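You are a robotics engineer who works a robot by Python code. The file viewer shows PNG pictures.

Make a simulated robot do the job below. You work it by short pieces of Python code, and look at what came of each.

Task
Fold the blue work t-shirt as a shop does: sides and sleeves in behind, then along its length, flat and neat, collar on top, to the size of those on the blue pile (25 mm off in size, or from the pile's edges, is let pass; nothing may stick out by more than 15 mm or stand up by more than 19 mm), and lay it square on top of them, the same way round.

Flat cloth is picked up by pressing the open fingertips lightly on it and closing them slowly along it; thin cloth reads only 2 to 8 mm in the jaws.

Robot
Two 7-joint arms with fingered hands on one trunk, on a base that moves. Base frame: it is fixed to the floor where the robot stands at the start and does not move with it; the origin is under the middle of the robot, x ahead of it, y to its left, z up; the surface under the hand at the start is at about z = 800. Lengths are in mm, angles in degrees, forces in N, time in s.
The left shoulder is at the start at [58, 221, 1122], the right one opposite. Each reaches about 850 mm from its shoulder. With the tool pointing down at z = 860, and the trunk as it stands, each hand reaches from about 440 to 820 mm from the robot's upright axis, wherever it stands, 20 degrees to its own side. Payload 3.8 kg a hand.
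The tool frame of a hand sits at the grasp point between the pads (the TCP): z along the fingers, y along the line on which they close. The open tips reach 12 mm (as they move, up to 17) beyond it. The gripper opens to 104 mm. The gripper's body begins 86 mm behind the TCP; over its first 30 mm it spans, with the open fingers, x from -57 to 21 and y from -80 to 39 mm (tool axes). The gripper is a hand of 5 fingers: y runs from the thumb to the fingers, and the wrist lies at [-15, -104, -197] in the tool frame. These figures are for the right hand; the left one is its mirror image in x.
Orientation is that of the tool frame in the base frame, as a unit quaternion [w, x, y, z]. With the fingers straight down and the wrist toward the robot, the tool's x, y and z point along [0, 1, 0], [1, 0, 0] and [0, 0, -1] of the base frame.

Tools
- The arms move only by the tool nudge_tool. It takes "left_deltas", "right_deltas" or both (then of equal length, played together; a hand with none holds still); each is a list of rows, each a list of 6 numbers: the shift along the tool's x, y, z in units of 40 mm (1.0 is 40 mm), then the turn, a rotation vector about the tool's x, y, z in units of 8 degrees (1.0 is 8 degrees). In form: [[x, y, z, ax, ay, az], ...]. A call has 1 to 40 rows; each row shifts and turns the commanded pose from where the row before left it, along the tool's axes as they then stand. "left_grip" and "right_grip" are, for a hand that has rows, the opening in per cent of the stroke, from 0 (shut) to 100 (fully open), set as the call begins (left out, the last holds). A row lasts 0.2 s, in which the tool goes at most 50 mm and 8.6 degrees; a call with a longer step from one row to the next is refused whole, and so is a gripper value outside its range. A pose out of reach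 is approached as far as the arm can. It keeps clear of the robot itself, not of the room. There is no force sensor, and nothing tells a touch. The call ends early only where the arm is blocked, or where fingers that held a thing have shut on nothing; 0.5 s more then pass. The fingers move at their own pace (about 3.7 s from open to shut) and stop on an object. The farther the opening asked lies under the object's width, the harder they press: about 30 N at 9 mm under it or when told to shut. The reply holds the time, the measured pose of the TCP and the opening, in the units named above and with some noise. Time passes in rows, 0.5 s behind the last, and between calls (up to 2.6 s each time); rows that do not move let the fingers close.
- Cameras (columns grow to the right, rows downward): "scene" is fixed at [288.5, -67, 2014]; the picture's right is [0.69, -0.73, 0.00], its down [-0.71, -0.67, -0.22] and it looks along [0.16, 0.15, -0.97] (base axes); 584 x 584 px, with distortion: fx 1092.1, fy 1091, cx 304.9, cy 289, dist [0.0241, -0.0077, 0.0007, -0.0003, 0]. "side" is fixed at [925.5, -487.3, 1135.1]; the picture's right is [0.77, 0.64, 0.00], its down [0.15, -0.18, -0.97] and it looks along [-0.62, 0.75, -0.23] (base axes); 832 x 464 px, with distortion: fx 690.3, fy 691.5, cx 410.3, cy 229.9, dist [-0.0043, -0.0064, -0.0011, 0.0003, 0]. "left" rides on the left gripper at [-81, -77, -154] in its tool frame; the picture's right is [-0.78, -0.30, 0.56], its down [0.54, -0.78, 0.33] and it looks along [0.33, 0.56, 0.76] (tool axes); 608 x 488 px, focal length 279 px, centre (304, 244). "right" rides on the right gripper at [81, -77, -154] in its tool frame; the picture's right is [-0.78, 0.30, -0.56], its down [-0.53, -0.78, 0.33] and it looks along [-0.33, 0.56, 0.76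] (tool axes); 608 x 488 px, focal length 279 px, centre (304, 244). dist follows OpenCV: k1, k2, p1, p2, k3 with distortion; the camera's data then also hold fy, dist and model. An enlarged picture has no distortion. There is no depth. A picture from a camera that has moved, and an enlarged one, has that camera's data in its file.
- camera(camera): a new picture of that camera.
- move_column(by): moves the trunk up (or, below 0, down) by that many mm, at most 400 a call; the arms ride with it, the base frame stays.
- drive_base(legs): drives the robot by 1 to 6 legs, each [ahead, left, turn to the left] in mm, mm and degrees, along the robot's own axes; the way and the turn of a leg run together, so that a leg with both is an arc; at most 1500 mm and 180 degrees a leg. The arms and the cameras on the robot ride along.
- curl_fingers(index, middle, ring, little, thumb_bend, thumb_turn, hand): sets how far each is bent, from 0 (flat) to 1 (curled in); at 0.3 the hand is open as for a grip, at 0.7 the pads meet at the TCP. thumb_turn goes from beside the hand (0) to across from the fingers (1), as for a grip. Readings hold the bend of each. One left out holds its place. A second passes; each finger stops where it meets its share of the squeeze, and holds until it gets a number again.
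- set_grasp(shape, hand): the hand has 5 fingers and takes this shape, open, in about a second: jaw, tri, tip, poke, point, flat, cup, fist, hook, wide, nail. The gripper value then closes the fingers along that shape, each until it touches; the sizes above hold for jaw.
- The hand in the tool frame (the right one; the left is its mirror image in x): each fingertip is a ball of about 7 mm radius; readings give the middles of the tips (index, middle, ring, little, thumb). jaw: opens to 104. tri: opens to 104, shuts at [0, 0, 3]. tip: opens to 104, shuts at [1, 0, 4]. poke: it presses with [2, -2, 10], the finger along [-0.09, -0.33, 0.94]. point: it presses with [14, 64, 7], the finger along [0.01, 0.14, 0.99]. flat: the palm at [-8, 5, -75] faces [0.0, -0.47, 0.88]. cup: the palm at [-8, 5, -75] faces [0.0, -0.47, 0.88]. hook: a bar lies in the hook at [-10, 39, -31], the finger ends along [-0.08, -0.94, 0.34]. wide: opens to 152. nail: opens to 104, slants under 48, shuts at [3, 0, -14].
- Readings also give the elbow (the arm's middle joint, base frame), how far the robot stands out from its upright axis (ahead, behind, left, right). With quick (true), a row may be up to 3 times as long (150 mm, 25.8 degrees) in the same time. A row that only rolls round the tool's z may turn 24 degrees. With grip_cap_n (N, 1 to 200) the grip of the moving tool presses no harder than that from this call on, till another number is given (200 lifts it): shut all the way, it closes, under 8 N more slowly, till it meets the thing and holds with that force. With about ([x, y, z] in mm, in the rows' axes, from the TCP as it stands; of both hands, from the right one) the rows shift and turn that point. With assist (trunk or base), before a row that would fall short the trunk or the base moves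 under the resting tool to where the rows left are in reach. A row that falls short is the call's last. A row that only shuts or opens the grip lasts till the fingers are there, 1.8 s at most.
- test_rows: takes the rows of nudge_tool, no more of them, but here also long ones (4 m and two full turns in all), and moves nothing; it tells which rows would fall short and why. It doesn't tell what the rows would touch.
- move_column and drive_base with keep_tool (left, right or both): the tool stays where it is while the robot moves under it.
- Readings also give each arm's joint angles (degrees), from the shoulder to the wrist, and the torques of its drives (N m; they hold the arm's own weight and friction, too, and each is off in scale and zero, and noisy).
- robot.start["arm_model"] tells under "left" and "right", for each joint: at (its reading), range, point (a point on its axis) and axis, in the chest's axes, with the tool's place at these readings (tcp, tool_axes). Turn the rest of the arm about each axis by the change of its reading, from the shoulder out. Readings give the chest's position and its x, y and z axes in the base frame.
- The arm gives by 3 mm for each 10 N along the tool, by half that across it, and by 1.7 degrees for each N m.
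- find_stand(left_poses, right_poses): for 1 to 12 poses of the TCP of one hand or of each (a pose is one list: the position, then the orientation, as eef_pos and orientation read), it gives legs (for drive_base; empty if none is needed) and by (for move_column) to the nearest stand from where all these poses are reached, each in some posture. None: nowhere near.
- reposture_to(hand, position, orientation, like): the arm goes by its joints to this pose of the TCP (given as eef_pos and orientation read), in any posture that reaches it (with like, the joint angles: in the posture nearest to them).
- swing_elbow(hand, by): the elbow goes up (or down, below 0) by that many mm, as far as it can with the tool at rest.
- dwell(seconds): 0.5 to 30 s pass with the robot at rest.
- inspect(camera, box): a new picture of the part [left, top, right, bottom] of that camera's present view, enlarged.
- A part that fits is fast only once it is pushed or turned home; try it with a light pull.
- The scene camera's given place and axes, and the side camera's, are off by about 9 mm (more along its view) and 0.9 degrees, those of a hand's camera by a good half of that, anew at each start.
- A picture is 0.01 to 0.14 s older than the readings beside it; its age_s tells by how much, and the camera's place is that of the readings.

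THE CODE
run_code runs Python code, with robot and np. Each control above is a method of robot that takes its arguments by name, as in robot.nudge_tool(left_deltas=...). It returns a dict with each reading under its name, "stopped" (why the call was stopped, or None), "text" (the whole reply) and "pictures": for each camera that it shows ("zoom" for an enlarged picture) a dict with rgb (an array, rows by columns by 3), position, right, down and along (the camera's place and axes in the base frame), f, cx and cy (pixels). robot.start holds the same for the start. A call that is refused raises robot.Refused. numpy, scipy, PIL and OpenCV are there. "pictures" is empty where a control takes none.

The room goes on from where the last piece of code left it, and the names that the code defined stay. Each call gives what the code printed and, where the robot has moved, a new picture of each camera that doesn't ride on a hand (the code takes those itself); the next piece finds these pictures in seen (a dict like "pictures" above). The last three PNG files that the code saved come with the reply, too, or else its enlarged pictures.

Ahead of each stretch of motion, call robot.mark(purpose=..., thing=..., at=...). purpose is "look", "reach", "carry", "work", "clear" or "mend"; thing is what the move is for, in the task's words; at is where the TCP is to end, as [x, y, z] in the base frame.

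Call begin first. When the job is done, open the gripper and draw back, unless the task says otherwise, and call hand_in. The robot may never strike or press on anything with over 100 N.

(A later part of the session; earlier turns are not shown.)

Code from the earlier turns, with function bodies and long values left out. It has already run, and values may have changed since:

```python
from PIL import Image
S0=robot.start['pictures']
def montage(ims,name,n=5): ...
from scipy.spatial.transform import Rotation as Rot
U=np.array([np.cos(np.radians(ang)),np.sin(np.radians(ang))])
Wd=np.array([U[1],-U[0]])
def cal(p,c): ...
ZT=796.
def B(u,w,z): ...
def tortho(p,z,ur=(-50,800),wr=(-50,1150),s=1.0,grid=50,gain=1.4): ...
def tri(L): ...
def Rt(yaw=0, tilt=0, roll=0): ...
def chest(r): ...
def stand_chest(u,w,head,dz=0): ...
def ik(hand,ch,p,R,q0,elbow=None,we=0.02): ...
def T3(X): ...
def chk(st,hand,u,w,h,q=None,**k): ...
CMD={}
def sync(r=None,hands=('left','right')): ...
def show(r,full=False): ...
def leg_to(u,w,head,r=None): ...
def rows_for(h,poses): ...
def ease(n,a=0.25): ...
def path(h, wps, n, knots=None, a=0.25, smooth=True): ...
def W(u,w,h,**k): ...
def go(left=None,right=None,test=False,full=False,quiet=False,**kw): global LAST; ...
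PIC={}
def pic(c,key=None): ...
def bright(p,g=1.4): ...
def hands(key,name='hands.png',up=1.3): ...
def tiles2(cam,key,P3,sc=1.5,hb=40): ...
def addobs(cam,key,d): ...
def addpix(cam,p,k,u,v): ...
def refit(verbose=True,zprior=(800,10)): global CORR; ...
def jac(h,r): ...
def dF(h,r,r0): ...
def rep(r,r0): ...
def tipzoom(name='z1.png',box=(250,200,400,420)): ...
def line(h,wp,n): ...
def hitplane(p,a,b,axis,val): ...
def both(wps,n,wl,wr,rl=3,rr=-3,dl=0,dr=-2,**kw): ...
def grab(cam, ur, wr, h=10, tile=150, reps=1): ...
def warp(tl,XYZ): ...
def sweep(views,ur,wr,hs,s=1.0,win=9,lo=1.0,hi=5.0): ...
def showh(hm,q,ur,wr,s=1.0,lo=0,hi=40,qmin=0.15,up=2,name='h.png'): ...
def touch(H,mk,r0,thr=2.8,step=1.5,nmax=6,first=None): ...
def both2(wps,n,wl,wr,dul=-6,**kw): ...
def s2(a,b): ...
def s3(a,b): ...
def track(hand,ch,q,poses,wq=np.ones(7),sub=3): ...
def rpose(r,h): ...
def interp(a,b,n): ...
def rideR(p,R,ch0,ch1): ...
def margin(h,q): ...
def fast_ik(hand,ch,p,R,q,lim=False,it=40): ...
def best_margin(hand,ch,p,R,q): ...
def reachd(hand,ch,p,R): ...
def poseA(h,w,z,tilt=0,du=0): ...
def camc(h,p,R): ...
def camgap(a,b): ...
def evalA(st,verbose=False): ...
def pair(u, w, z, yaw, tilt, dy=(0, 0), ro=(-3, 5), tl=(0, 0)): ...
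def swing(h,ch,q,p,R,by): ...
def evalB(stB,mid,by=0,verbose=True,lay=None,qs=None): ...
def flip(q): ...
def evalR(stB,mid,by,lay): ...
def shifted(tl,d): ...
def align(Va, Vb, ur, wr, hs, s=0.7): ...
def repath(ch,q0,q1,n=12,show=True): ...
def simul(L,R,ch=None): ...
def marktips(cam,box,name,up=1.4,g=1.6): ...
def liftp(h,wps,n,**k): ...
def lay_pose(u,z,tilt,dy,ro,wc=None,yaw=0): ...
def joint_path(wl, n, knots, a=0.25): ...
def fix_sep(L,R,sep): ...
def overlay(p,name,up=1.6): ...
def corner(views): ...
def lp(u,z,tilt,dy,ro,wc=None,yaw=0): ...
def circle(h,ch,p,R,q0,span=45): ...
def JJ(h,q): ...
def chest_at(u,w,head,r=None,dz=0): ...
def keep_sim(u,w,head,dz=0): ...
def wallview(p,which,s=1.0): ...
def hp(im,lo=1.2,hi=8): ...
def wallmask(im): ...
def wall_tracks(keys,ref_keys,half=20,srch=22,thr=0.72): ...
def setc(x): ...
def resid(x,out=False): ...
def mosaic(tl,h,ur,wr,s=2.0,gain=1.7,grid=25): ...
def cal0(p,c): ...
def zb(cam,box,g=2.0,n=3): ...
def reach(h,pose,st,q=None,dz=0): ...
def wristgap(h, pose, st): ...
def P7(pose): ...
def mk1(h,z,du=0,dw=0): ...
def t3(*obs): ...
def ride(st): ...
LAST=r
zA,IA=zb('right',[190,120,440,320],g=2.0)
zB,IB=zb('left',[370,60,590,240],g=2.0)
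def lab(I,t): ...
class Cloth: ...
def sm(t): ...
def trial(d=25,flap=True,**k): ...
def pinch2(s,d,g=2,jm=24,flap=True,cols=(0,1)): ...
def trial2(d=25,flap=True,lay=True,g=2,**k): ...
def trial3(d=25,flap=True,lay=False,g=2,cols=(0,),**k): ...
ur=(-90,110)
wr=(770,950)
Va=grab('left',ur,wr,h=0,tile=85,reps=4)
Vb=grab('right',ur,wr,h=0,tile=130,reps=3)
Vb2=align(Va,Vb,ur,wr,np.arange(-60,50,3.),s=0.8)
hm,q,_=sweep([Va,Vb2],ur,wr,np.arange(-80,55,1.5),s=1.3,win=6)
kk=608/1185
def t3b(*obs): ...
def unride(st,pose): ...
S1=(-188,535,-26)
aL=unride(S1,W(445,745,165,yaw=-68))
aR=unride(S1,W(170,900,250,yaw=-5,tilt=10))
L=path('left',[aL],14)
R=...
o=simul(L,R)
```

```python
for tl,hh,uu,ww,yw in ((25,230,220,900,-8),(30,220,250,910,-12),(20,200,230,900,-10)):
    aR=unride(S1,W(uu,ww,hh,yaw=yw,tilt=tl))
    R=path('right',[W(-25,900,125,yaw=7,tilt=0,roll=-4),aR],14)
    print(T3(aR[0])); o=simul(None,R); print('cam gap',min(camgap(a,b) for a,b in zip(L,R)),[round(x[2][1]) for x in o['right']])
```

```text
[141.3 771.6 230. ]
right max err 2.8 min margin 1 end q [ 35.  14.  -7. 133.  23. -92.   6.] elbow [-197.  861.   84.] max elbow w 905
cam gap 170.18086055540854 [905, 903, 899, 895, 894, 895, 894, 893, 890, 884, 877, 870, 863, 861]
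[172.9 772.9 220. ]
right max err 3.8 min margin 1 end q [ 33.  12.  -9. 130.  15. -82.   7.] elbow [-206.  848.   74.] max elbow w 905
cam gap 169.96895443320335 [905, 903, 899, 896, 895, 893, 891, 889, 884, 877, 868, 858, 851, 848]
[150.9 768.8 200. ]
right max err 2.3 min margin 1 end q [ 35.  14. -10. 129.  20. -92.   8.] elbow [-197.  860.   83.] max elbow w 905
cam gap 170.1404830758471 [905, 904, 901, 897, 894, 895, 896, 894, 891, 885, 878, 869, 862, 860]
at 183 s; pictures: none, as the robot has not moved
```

```python
aR=unride(S1,W(230,900,205,yaw=-10,tilt=20))
R=path('right',[W(-25,900,125,yaw=7,tilt=0,roll=-4),aR],13); L=path('left',[aL],13)
robot.mark(purpose='mend',thing='hem of the blue work t-shirt',at=[float(v) for v in B(445,745,ZT+165)])
r=go(L,R,left_grip=55,right_grip=62,full=True)
if not r['stopped']:
    r=robot.drive_base(legs=[leg_to(*S1)]); LAST=r; sync(); show(r,True)
hands('d1')
```

```text
t 186.5 stopped None base [-352.3  534.4] -9.8 chest z 1130.1
left [313.9 557.2 164.7] w=56.0 elbow [ 24. 257. 267.] err [-0.3 -2.8 -0.3] rot [-0.3 -0.  -0.3]
   q [83.2, 29.0, -56.8, 73.1, 71.1, -71.6, -5.1] tq [17.47, 0.98, 7.32, 3.12, 0.05, 0.78, -0.07] 
   tips [[-6.5, 34.9, 3.9], [10.7, 35.6, 3.9], [28.3, 35.7, -0.3], [42.9, 38.8, -12.3], [0.5, -37.2, 2.1]] bend [0.48, 0.48, 0.48, 0.48, 0.5, 1.0]
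right [150.1 765.9 206.8] w=67.3 elbow [-202.  922.  117.] err [-0.8 -2.9  1.8] rot [ 0.  -0.2 -0.2]
   q [40.0, 28.5, -16.3, 128.8, 28.9, -88.0, 20.4] tq [10.43, 2.27, 4.61, 3.44, -0.39, 0.85, 0.0] 
   tips [[5.7, 39.5, 3.9], [-10.8, 39.1, 4.0], [-26.9, 38.7, 0.4], [-43.3, 42.1, -11.7], [0.1, -40.3, 2.0]] bend [0.45, 0.45, 0.46, 0.45, 0.44, 0.99]
t 188.6 stopped None base [-185.7  539.3] -26.7 chest z 1130.2
left [447.4 744.2 166.6] w=56.0 elbow [253. 376. 268.] err [0. 0. 0.] rot [0. 0. 0.]
   q [83.2, 29.0, -56.8, 73.1, 71.2, -71.7, -5.2] tq [16.84, 1.04, 7.2, 3.22, -0.04, 0.88, -0.03] 
   tips [[-6.5, 34.9, 3.9], [10.7, 35.6, 3.9], [28.3, 35.7, -0.3], [42.9, 38.8, -12.3], [0.5, -37.2, 2.1]] bend [0.48, 0.48, 0.48, 0.48, 0.5, 1.0]
right [231.6 899.3 207.5] w=67.3 elbow [-150.  950.  117.] err [0. 0. 0.] rot [0. 0. 0.]
   q [40.0, 28.5, -16.3, 128.7, 28.9, -87.9, 20.4] tq [10.25, 2.07, 4.41, 4.07, -0.4, 0.85, 0.04] 
   tips [[5.7, 39.5, 3.9], [-10.8, 39.1, 4.0], [-26.9, 38.7, 0.4], [-43.3, 42.1, -11.7], [0.1, -40.3, 2.0]] bend [0.45, 0.45, 0.46, 0.45, 0.44, 0.99]
at 189 s; pictures: scene, side, hands.png
```

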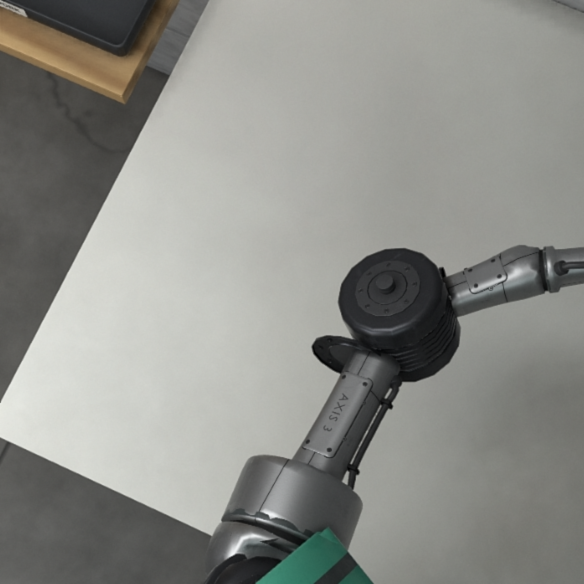

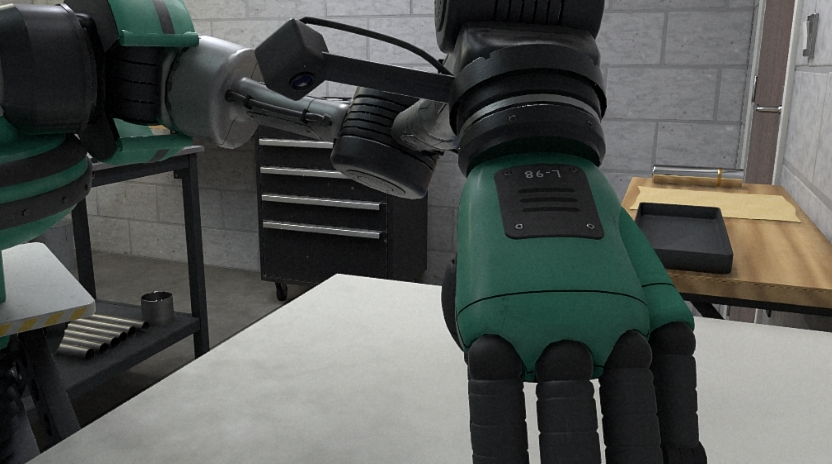

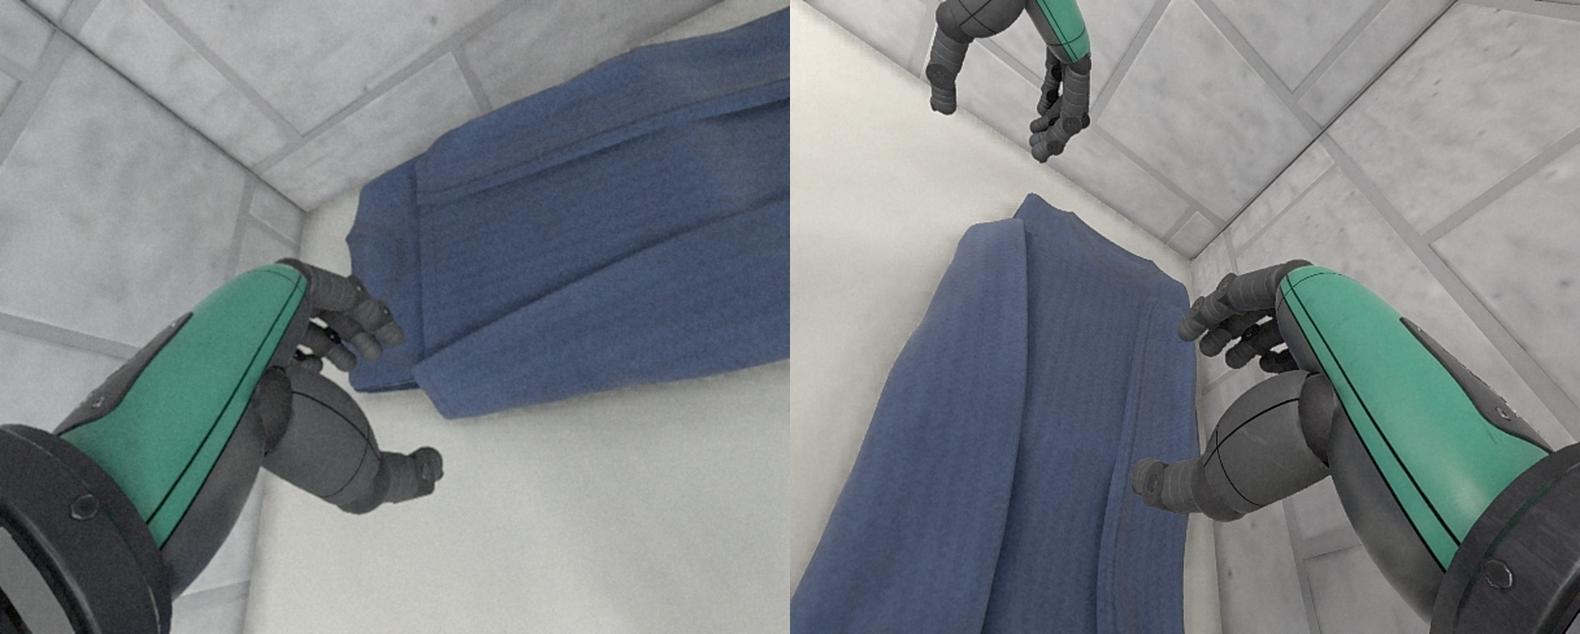

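```python
zL,IL=zb('left',[295,235,415,335],g=2.2,n=5); zR,IR=zb('right',[105,140,225,240],g=2.2,n=5)
montage([IL,IR],'a.png',2)
ur=(380,580); wr=(720,920)
Va=grab('left',ur,wr,h=45,tile=90,reps=3); Vb=grab('right',ur,wr,h=45,tile=90,reps=3)
montage([mosaic(Va,45,ur,wr,s=3.8,gain=2.2),mosaic(Vb,45,ur,wr,s=3.8,gain=2.2)],'b.png',2)
Vb2=align(Va,Vb,ur,wr,np.arange(0,80,3.),s=0.8)
hm,q,_=sweep([Va,Vb2],ur,wr,np.arange(0,85,1.5),s=1.2,win=6)
I=showh(hm,q,ur,wr,s=1.2,lo=0,hi=80,up=3,qmin=0.2)
for h in ('left','right'): print(h,T3(cal(pic(h),h)['position']))
print(T3(np.array([925.5,-487.3,1135.1])))
```

```text
offset -5.0 [0.49, 0.48, 0.47, 0.45, 0.43, 0.39, 0.35, 0.32, 0.31, 0.29, 0.29]
left [342.6 707.  324.7]
right [124.1 797.1 332.5]
[500.5 979.6 339.1]
at 189 s; pictures: a.png, b.png, h.png
```

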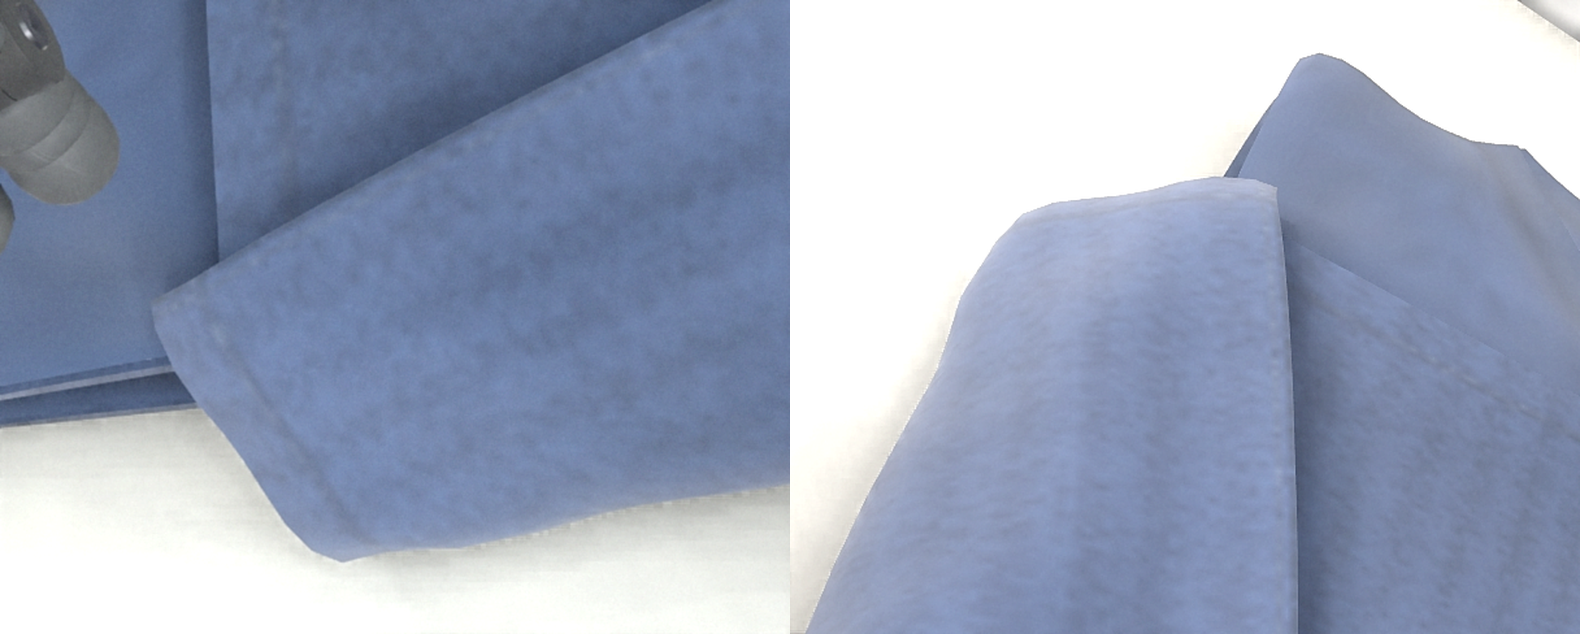

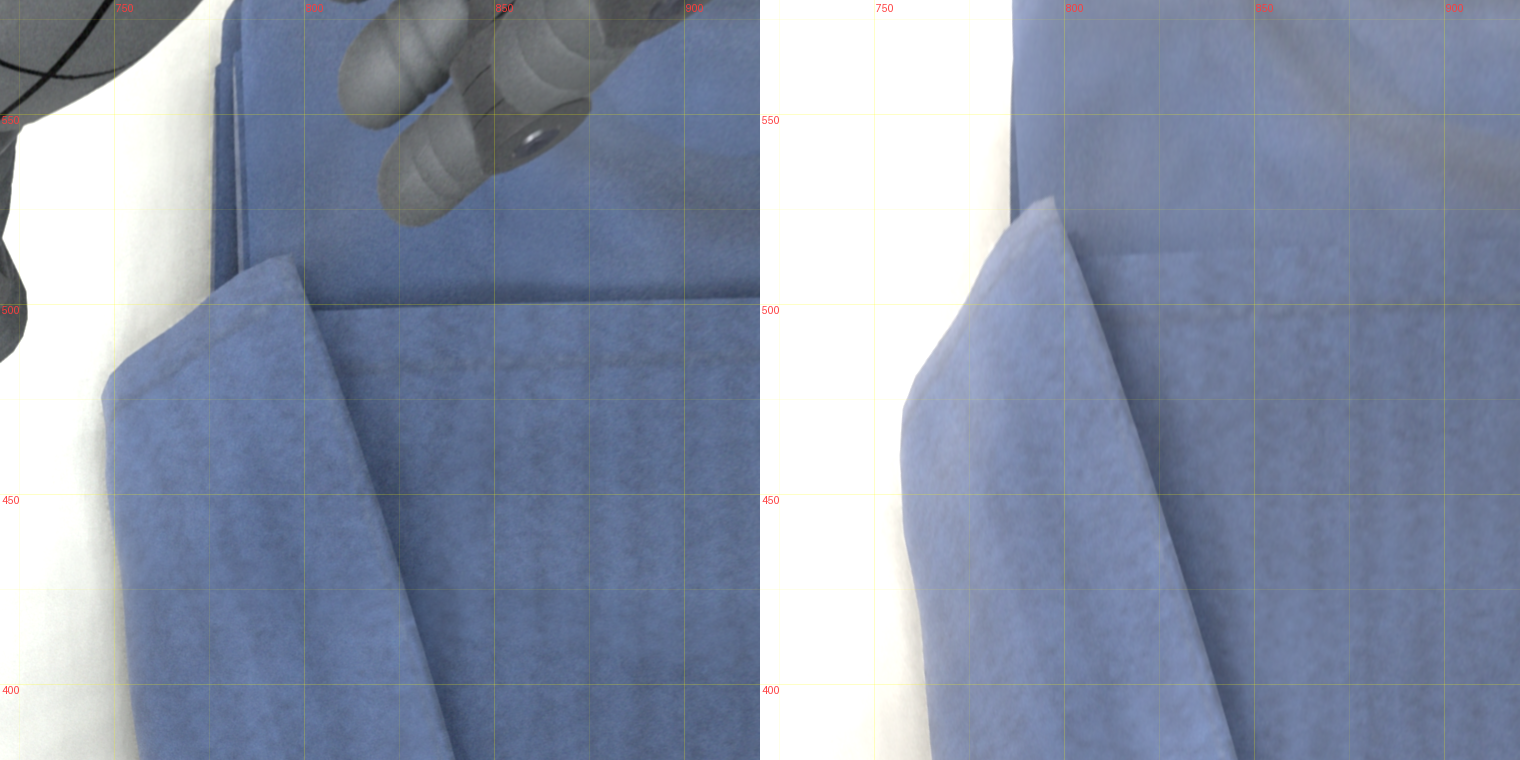

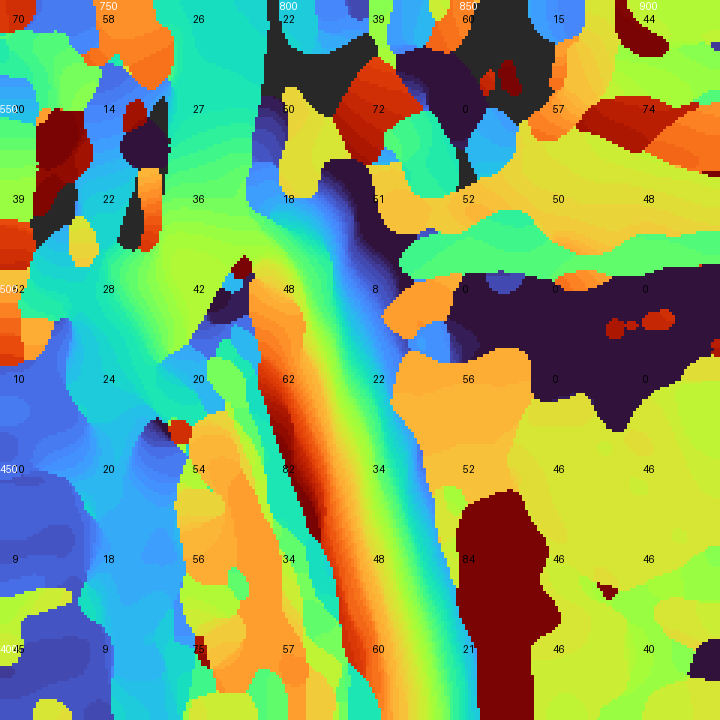

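```python
ur=(60,660); wr=(720,1120)
Va=grab('left',ur,wr,h=45,tile=130,reps=2); Vb=grab('right',ur,wr,h=45,tile=150,reps=1)
montage([mosaic(Va,46,ur,wr,s=1.9,gain=2.4),mosaic(Vb,46,ur,wr,s=1.9,gain=2.2)],'b.png',2)
z1_,I1_=zb('left',[300,90,440,200],g=2.4,n=5); I1_.resize((1185,951),Image.LANCZOS).save('a.png')
```

```text
at 189 s; pictures: b.png, a.png
```

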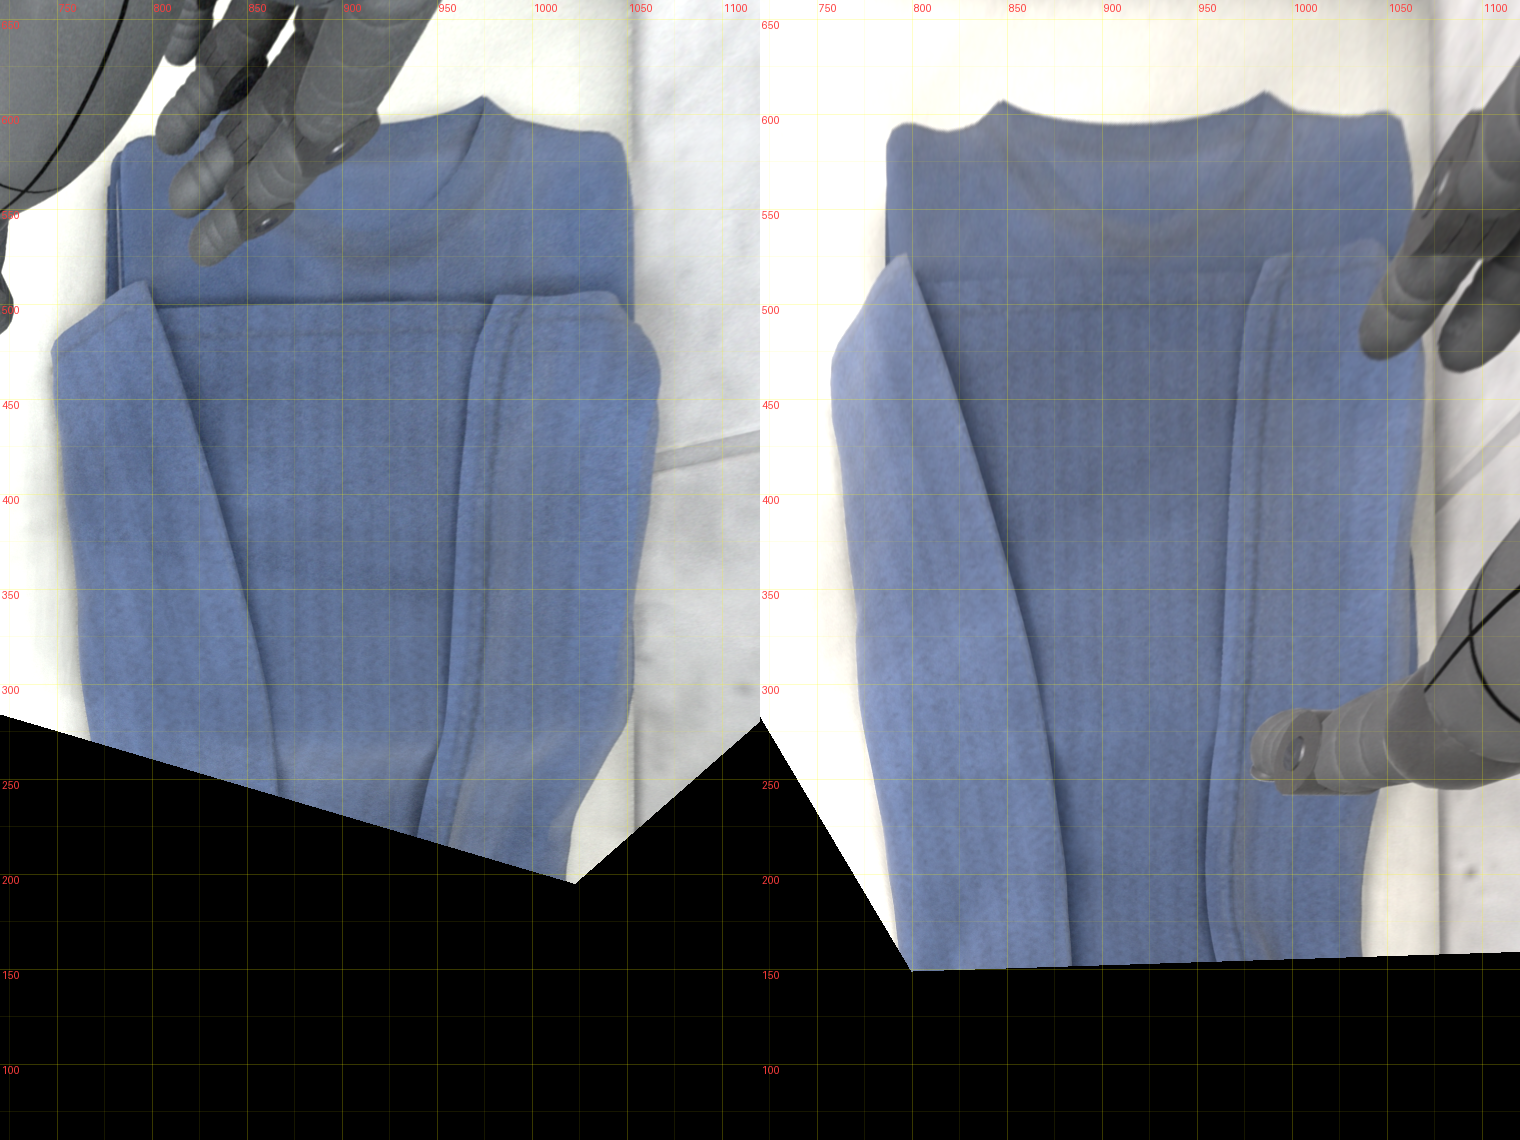

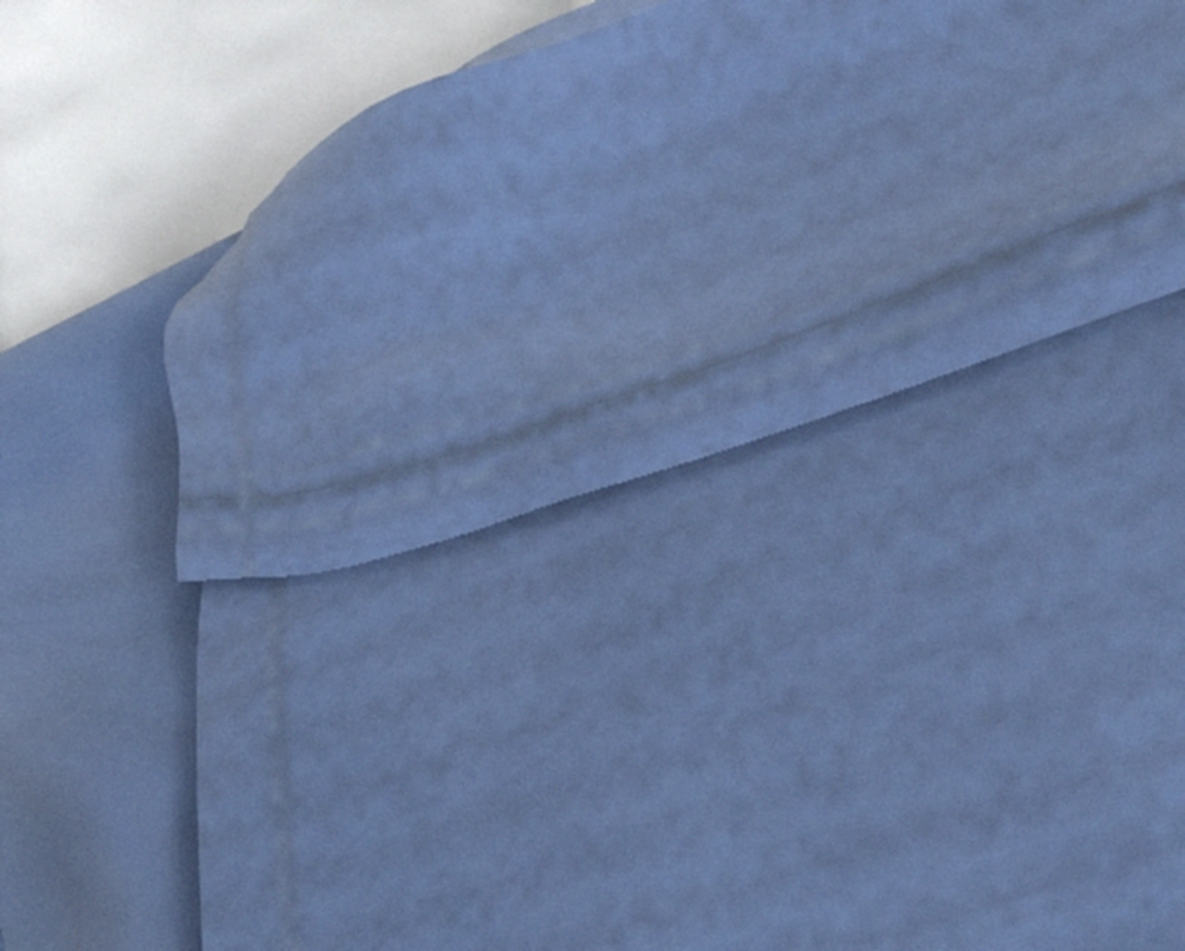

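```python
ims=[lab(bright(PIC[k,'left'],1.9).crop((150,100,608,470)).resize((790,634),Image.LANCZOS),k) for k in ('a','b')]
ims+=[lab(tortho(cal(S0['scene'],'scene'),ZT+3,ur=(440,640),wr=(0,250),s=3.16,grid=0,gain=1.8),'S0 far'),lab(tortho(cal(S0['scene'],'scene'),ZT+3,ur=(80,280),wr=(0,250),s=3.16,grid=0,gain=1.8),'S0 near')]
montage(ims,'a.png',2)
z1_,I1_=zb('right',[130,250,250,346],g=2.4,n=4); z2_,I2_=zb('right',[110,380,245,488],g=2.4,n=4); montage([I1_,I2_],'b.png',2)
```

```text
at 189 s; pictures: a.png, b.png
```

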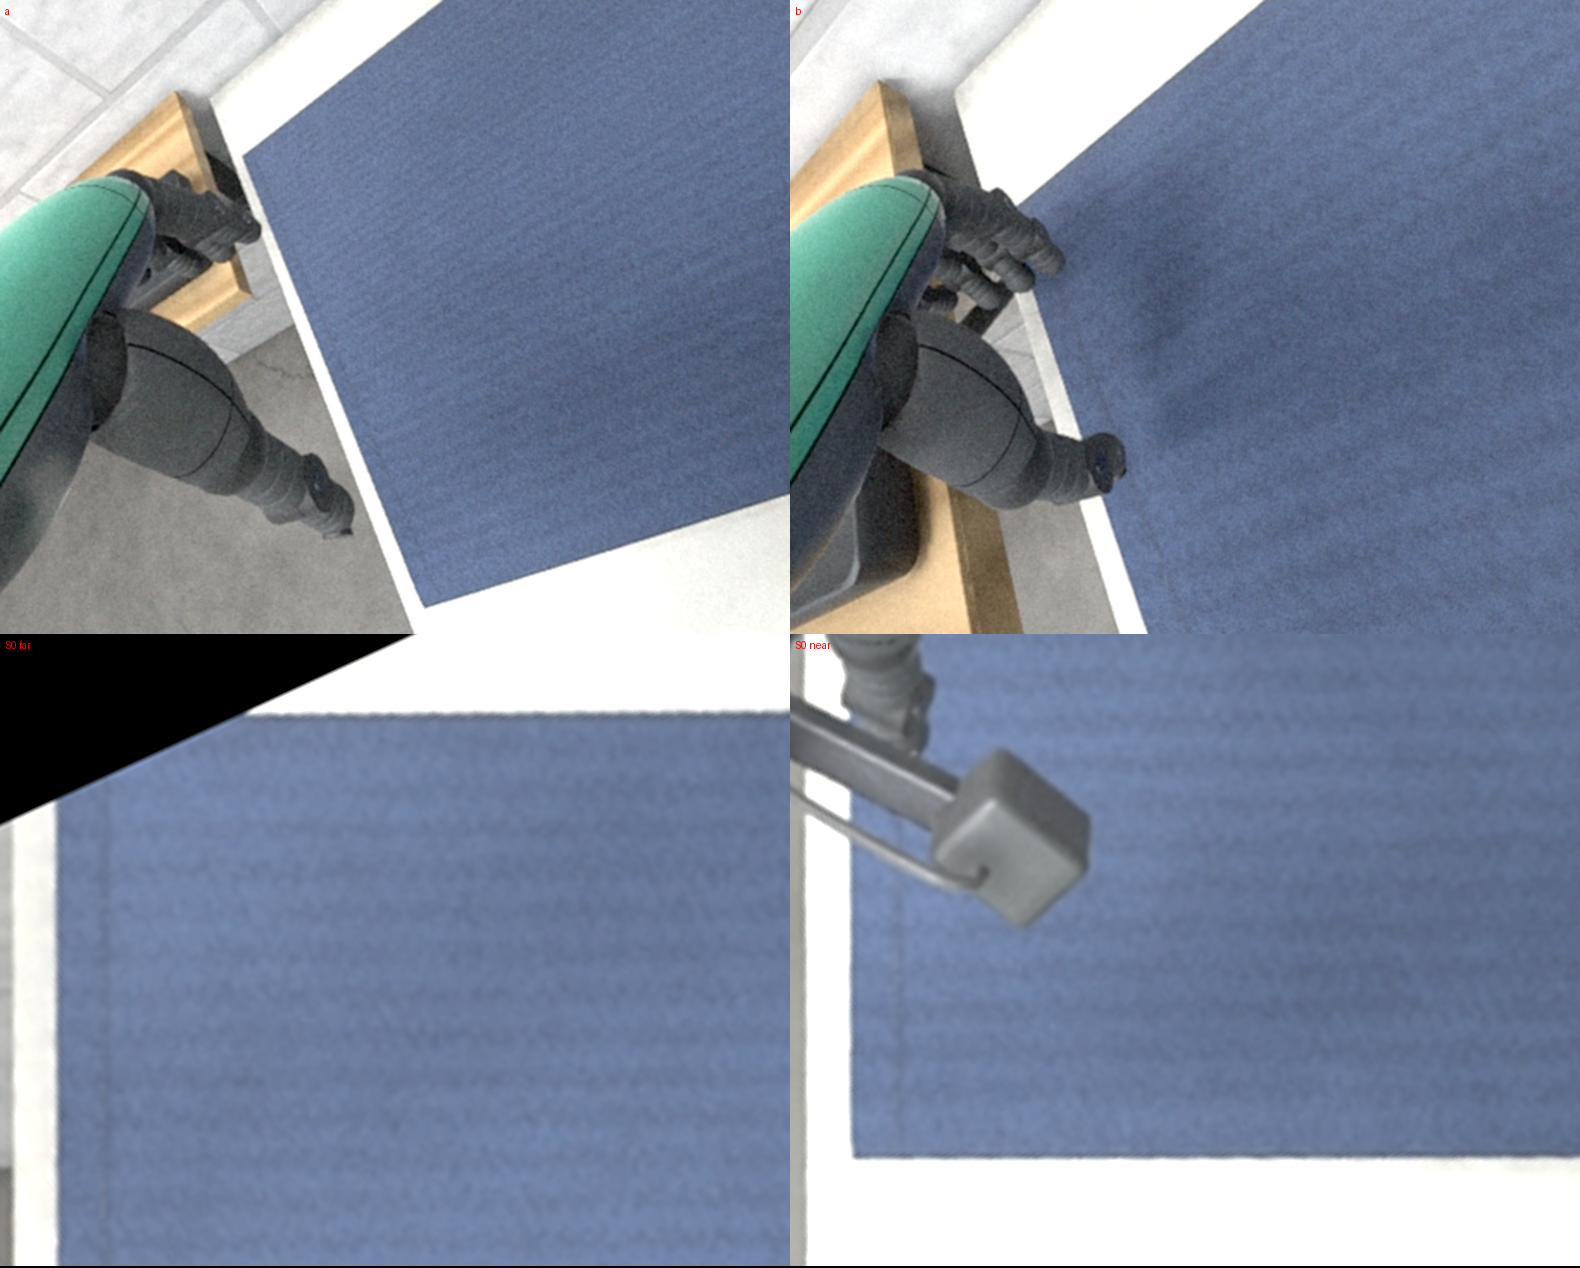

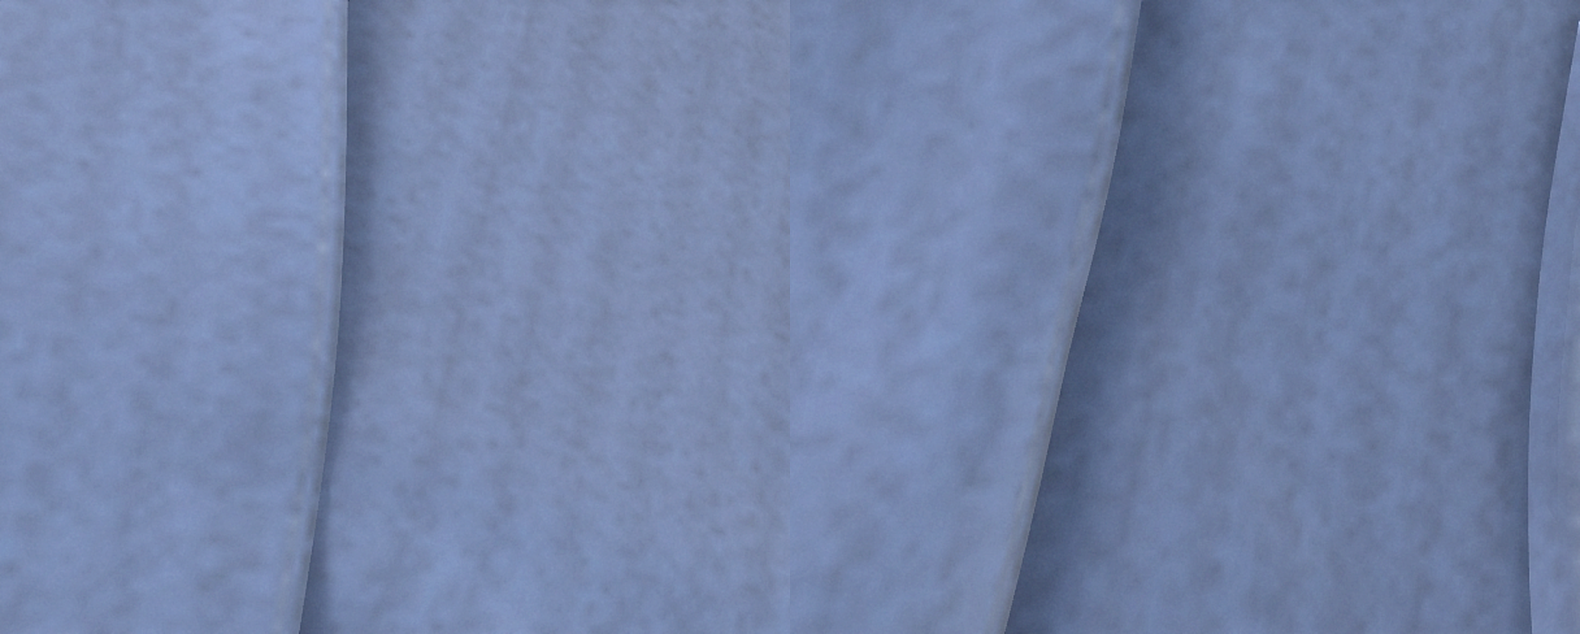

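```python
ims=[]
for k in ('c3','c6','c8','c9','c10','c12'):
    for c in ('left','right'):
        ims.append(lab(tortho(cal(PIC[k,c],c),ZT+52,ur=(130,700),wr=(720,1120),s=0.66,grid=100,gain=1.9),k+c))
montage(ims,'a.png',6)
ims=[lab(bright(PIC[k,c],1.7).resize((790,634),Image.LANCZOS),k+c) for k in ('v',) for c in ('left','right')]+[lab(bright(PIC['x','side'],1.8).crop((300,130,832,464)).resize((790,496),Image.LANCZOS),'x'),lab(tortho(cal(PIC['w','scene'],'scene'),ZT+10,ur=(230,620),wr=(130,620),s=1.6,grid=50),'w')]
montage(ims,'b.png',2)
```

```text
at 189 s; pictures: a.png, b.png
```

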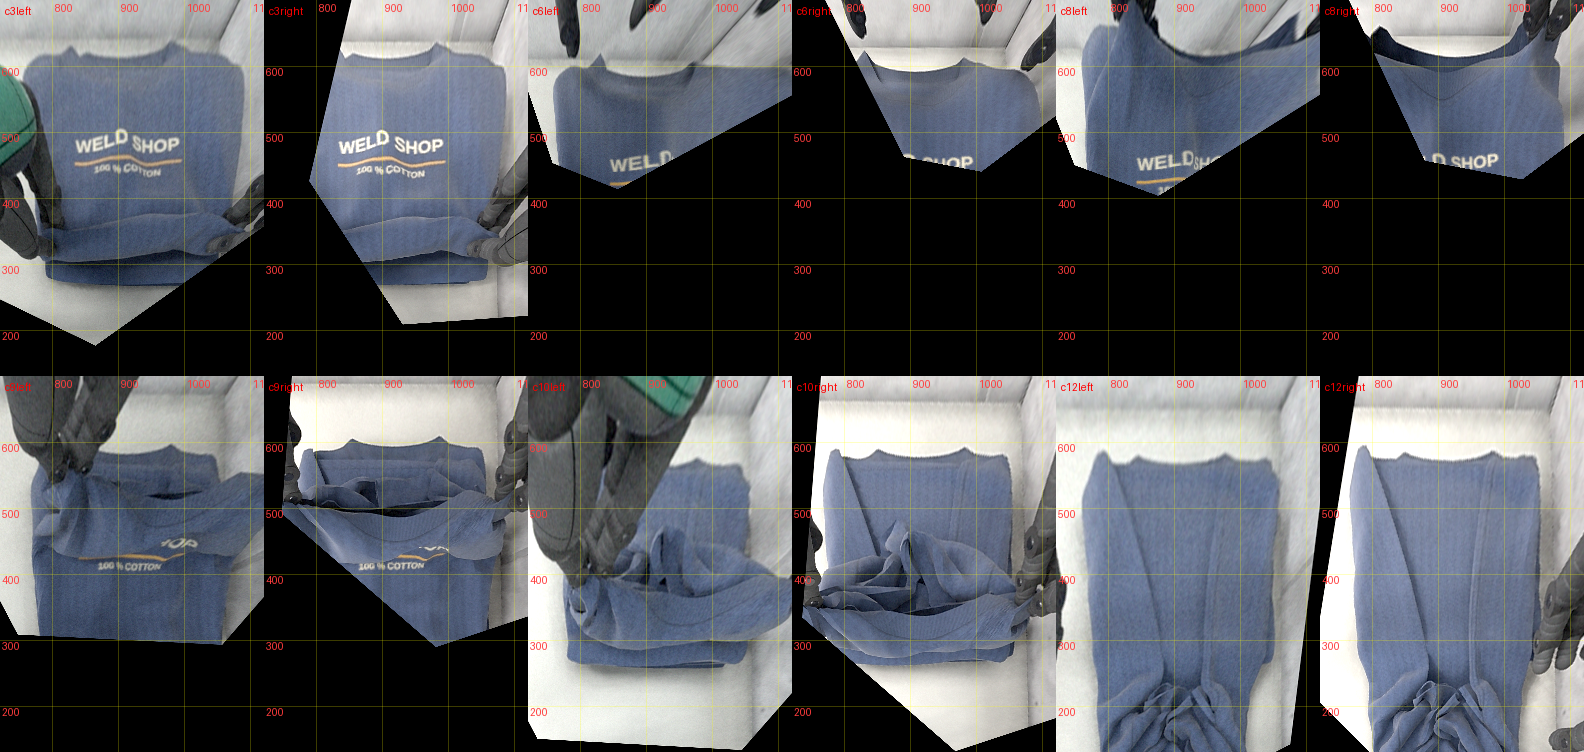

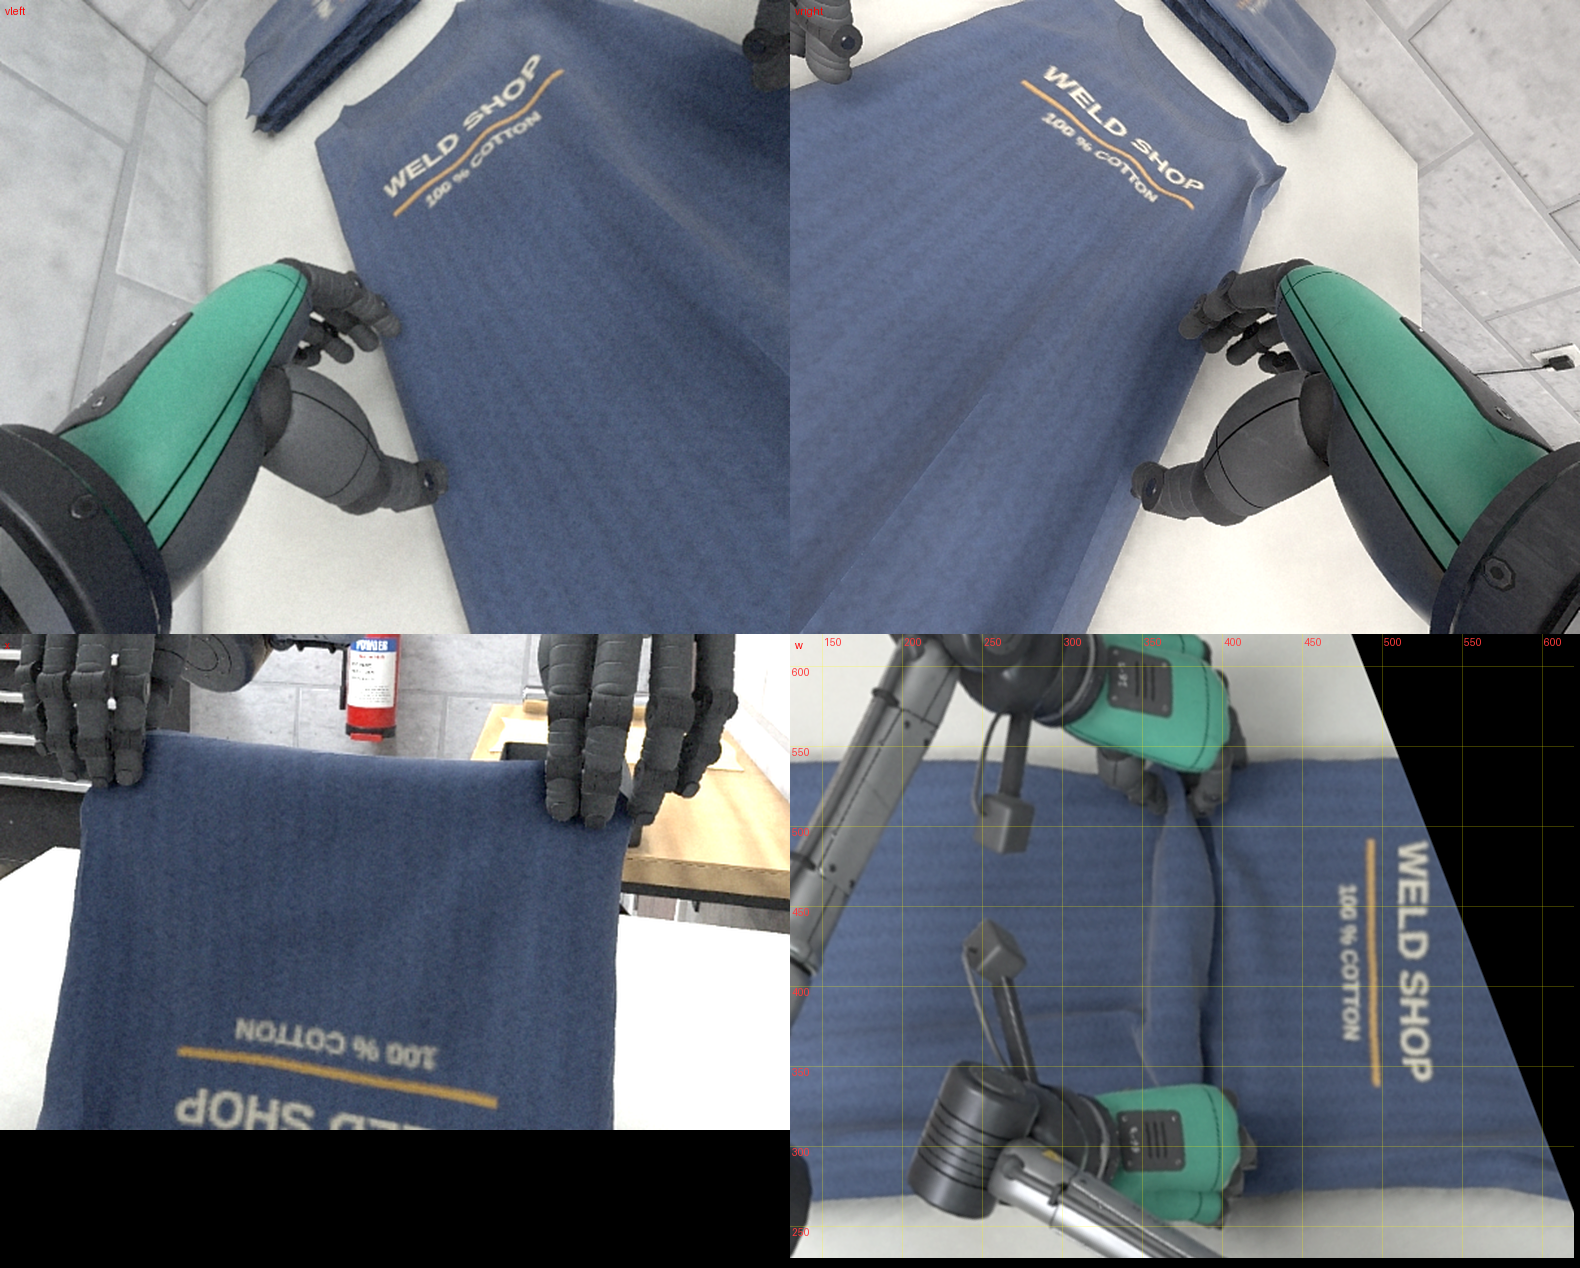

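```python
print(t3((zL,'left',155,300),(zR,'right',1277-790,187)))
zL0=zL
tg=W(478,786,84,yaw=-68,tilt=3)
L=path('left',[tg],7); simul(L,None)
robot.mark(purpose='reach',thing='hem corner of the blue work t-shirt',at=[float(v) for v in B(478,786,ZT+60)])
r=go(L,None,full=True)
zL,IL=zb('left',[250,190,410,320],g=2.2,n=5); zR,IR=zb('right',[105,110,255,230],g=2.2,n=5)
montage([IL,IR],'a.png',2)
```

```text
Traceback (most recent call last):
  File "code148", line 1, in <module>
    print(t3((zL,'left',155,300),(zR,'right',1277-790,187)))
          ~~^^^^^^^^^^^^^^^^^^^^^^^^^^^^^^^^^^^^^^^^^^^^^^^
  File "code114", line 3, in t3
    X,e=tri([(cal(z,c),x*k,y*k) for z,c,x,y in obs]); return T3(X),np.round(e,1)
        ~~~^^^^^^^^^^^^^^^^^^^^^^^^^^^^^^^^^^^^^^^^^
  File "code9", line 6, in tri
    d=ray(p,u,v); M=np.eye(3)-np.outer(d,d); A+=M; b+=M@p['position']
  File "code2", line 15, in ray
    x=(u-p['cx'])/p['f']; y=(v-p['cy'])/p.get('fy',p['f'])
       ~^~~~~~~~
TypeError: unsupported operand type(s) for -: 'str' and 'float'
at 189 s; pictures: none, as the robot has not moved
```

```python
def t3(*obs):
    X,e=tri([(cal(z,c),x*608/790,y*608/790) for z,c,x,y in obs]); return T3(X),np.round(e,1)
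cn=t3((zL,'left',155,300),(zR,'right',1277-790,187)); print(cn)
zL0=zL
assert abs(cn[0][0]-505)<20 and 45<cn[0][2]<70
tg=W(478,786,86,yaw=-68,tilt=3)
L=path('left',[tg],7); simul(L,None)
robot.mark(purpose='reach',thing='hem corner of the blue work t-shirt',at=[float(v) for v in B(478,786,ZT+60)])
r=go(L,None,full=True)
zL,IL=zb('left',[250,190,410,320],g=2.2,n=5); zR,IR=zb('right',[105,110,255,230],g=2.2,n=5)
montage([IL,IR],'a.png',2)
```

```text
(array([504.9, 794.7,  59.9]), array([2.9, 2.9]))
left max err 0.1 min margin 43 end q [ 79.  20. -58.  56.  70. -59. -15.] elbow [241. 421. 245.] max elbow w 421
t 191.0 stopped None base [-185.8  539.2] -26.7 chest z 1130.1
left [479.3 786.7  85.7] w=56.0 elbow [242. 422. 243.] err [ 1.3  0.7 -0.3] rot [0.  0.1 0.1]
   q [79.2, 19.2, -57.5, 55.8, 69.1, -59.7, -15.0] tq [18.09, 0.6, 6.25, 4.32, 0.15, 0.75, -0.03] 
   tips [[-6.5, 34.9, 3.9], [10.7, 35.6, 3.9], [28.3, 35.7, -0.3], [42.9, 38.8, -12.3], [0.5, -37.2, 2.1]] bend [0.48, 0.48, 0.48, 0.48, 0.5, 1.0]
right [232.6 899.8 206.3] w=67.3 elbow [-150.  950.  117.] err [ 1.   0.5 -1.2] rot [0.1 0.1 0. ]
   q [40.0, 28.5, -16.3, 128.7, 28.8, -87.9, 20.4] tq [10.78, 1.78, 4.68, 3.99, -0.37, 0.78, 0.03] 
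   tips [[5.7, 39.5, 3.9], [-10.8, 39.1, 4.0], [-26.9, 38.7, 0.4], [-43.3, 42.1, -11.7], [0.1, -40.3, 2.0]] bend [0.45, 0.45, 0.46, 0.45, 0.44, 0.99]
at 191 s; pictures: scene, side, a.png
```

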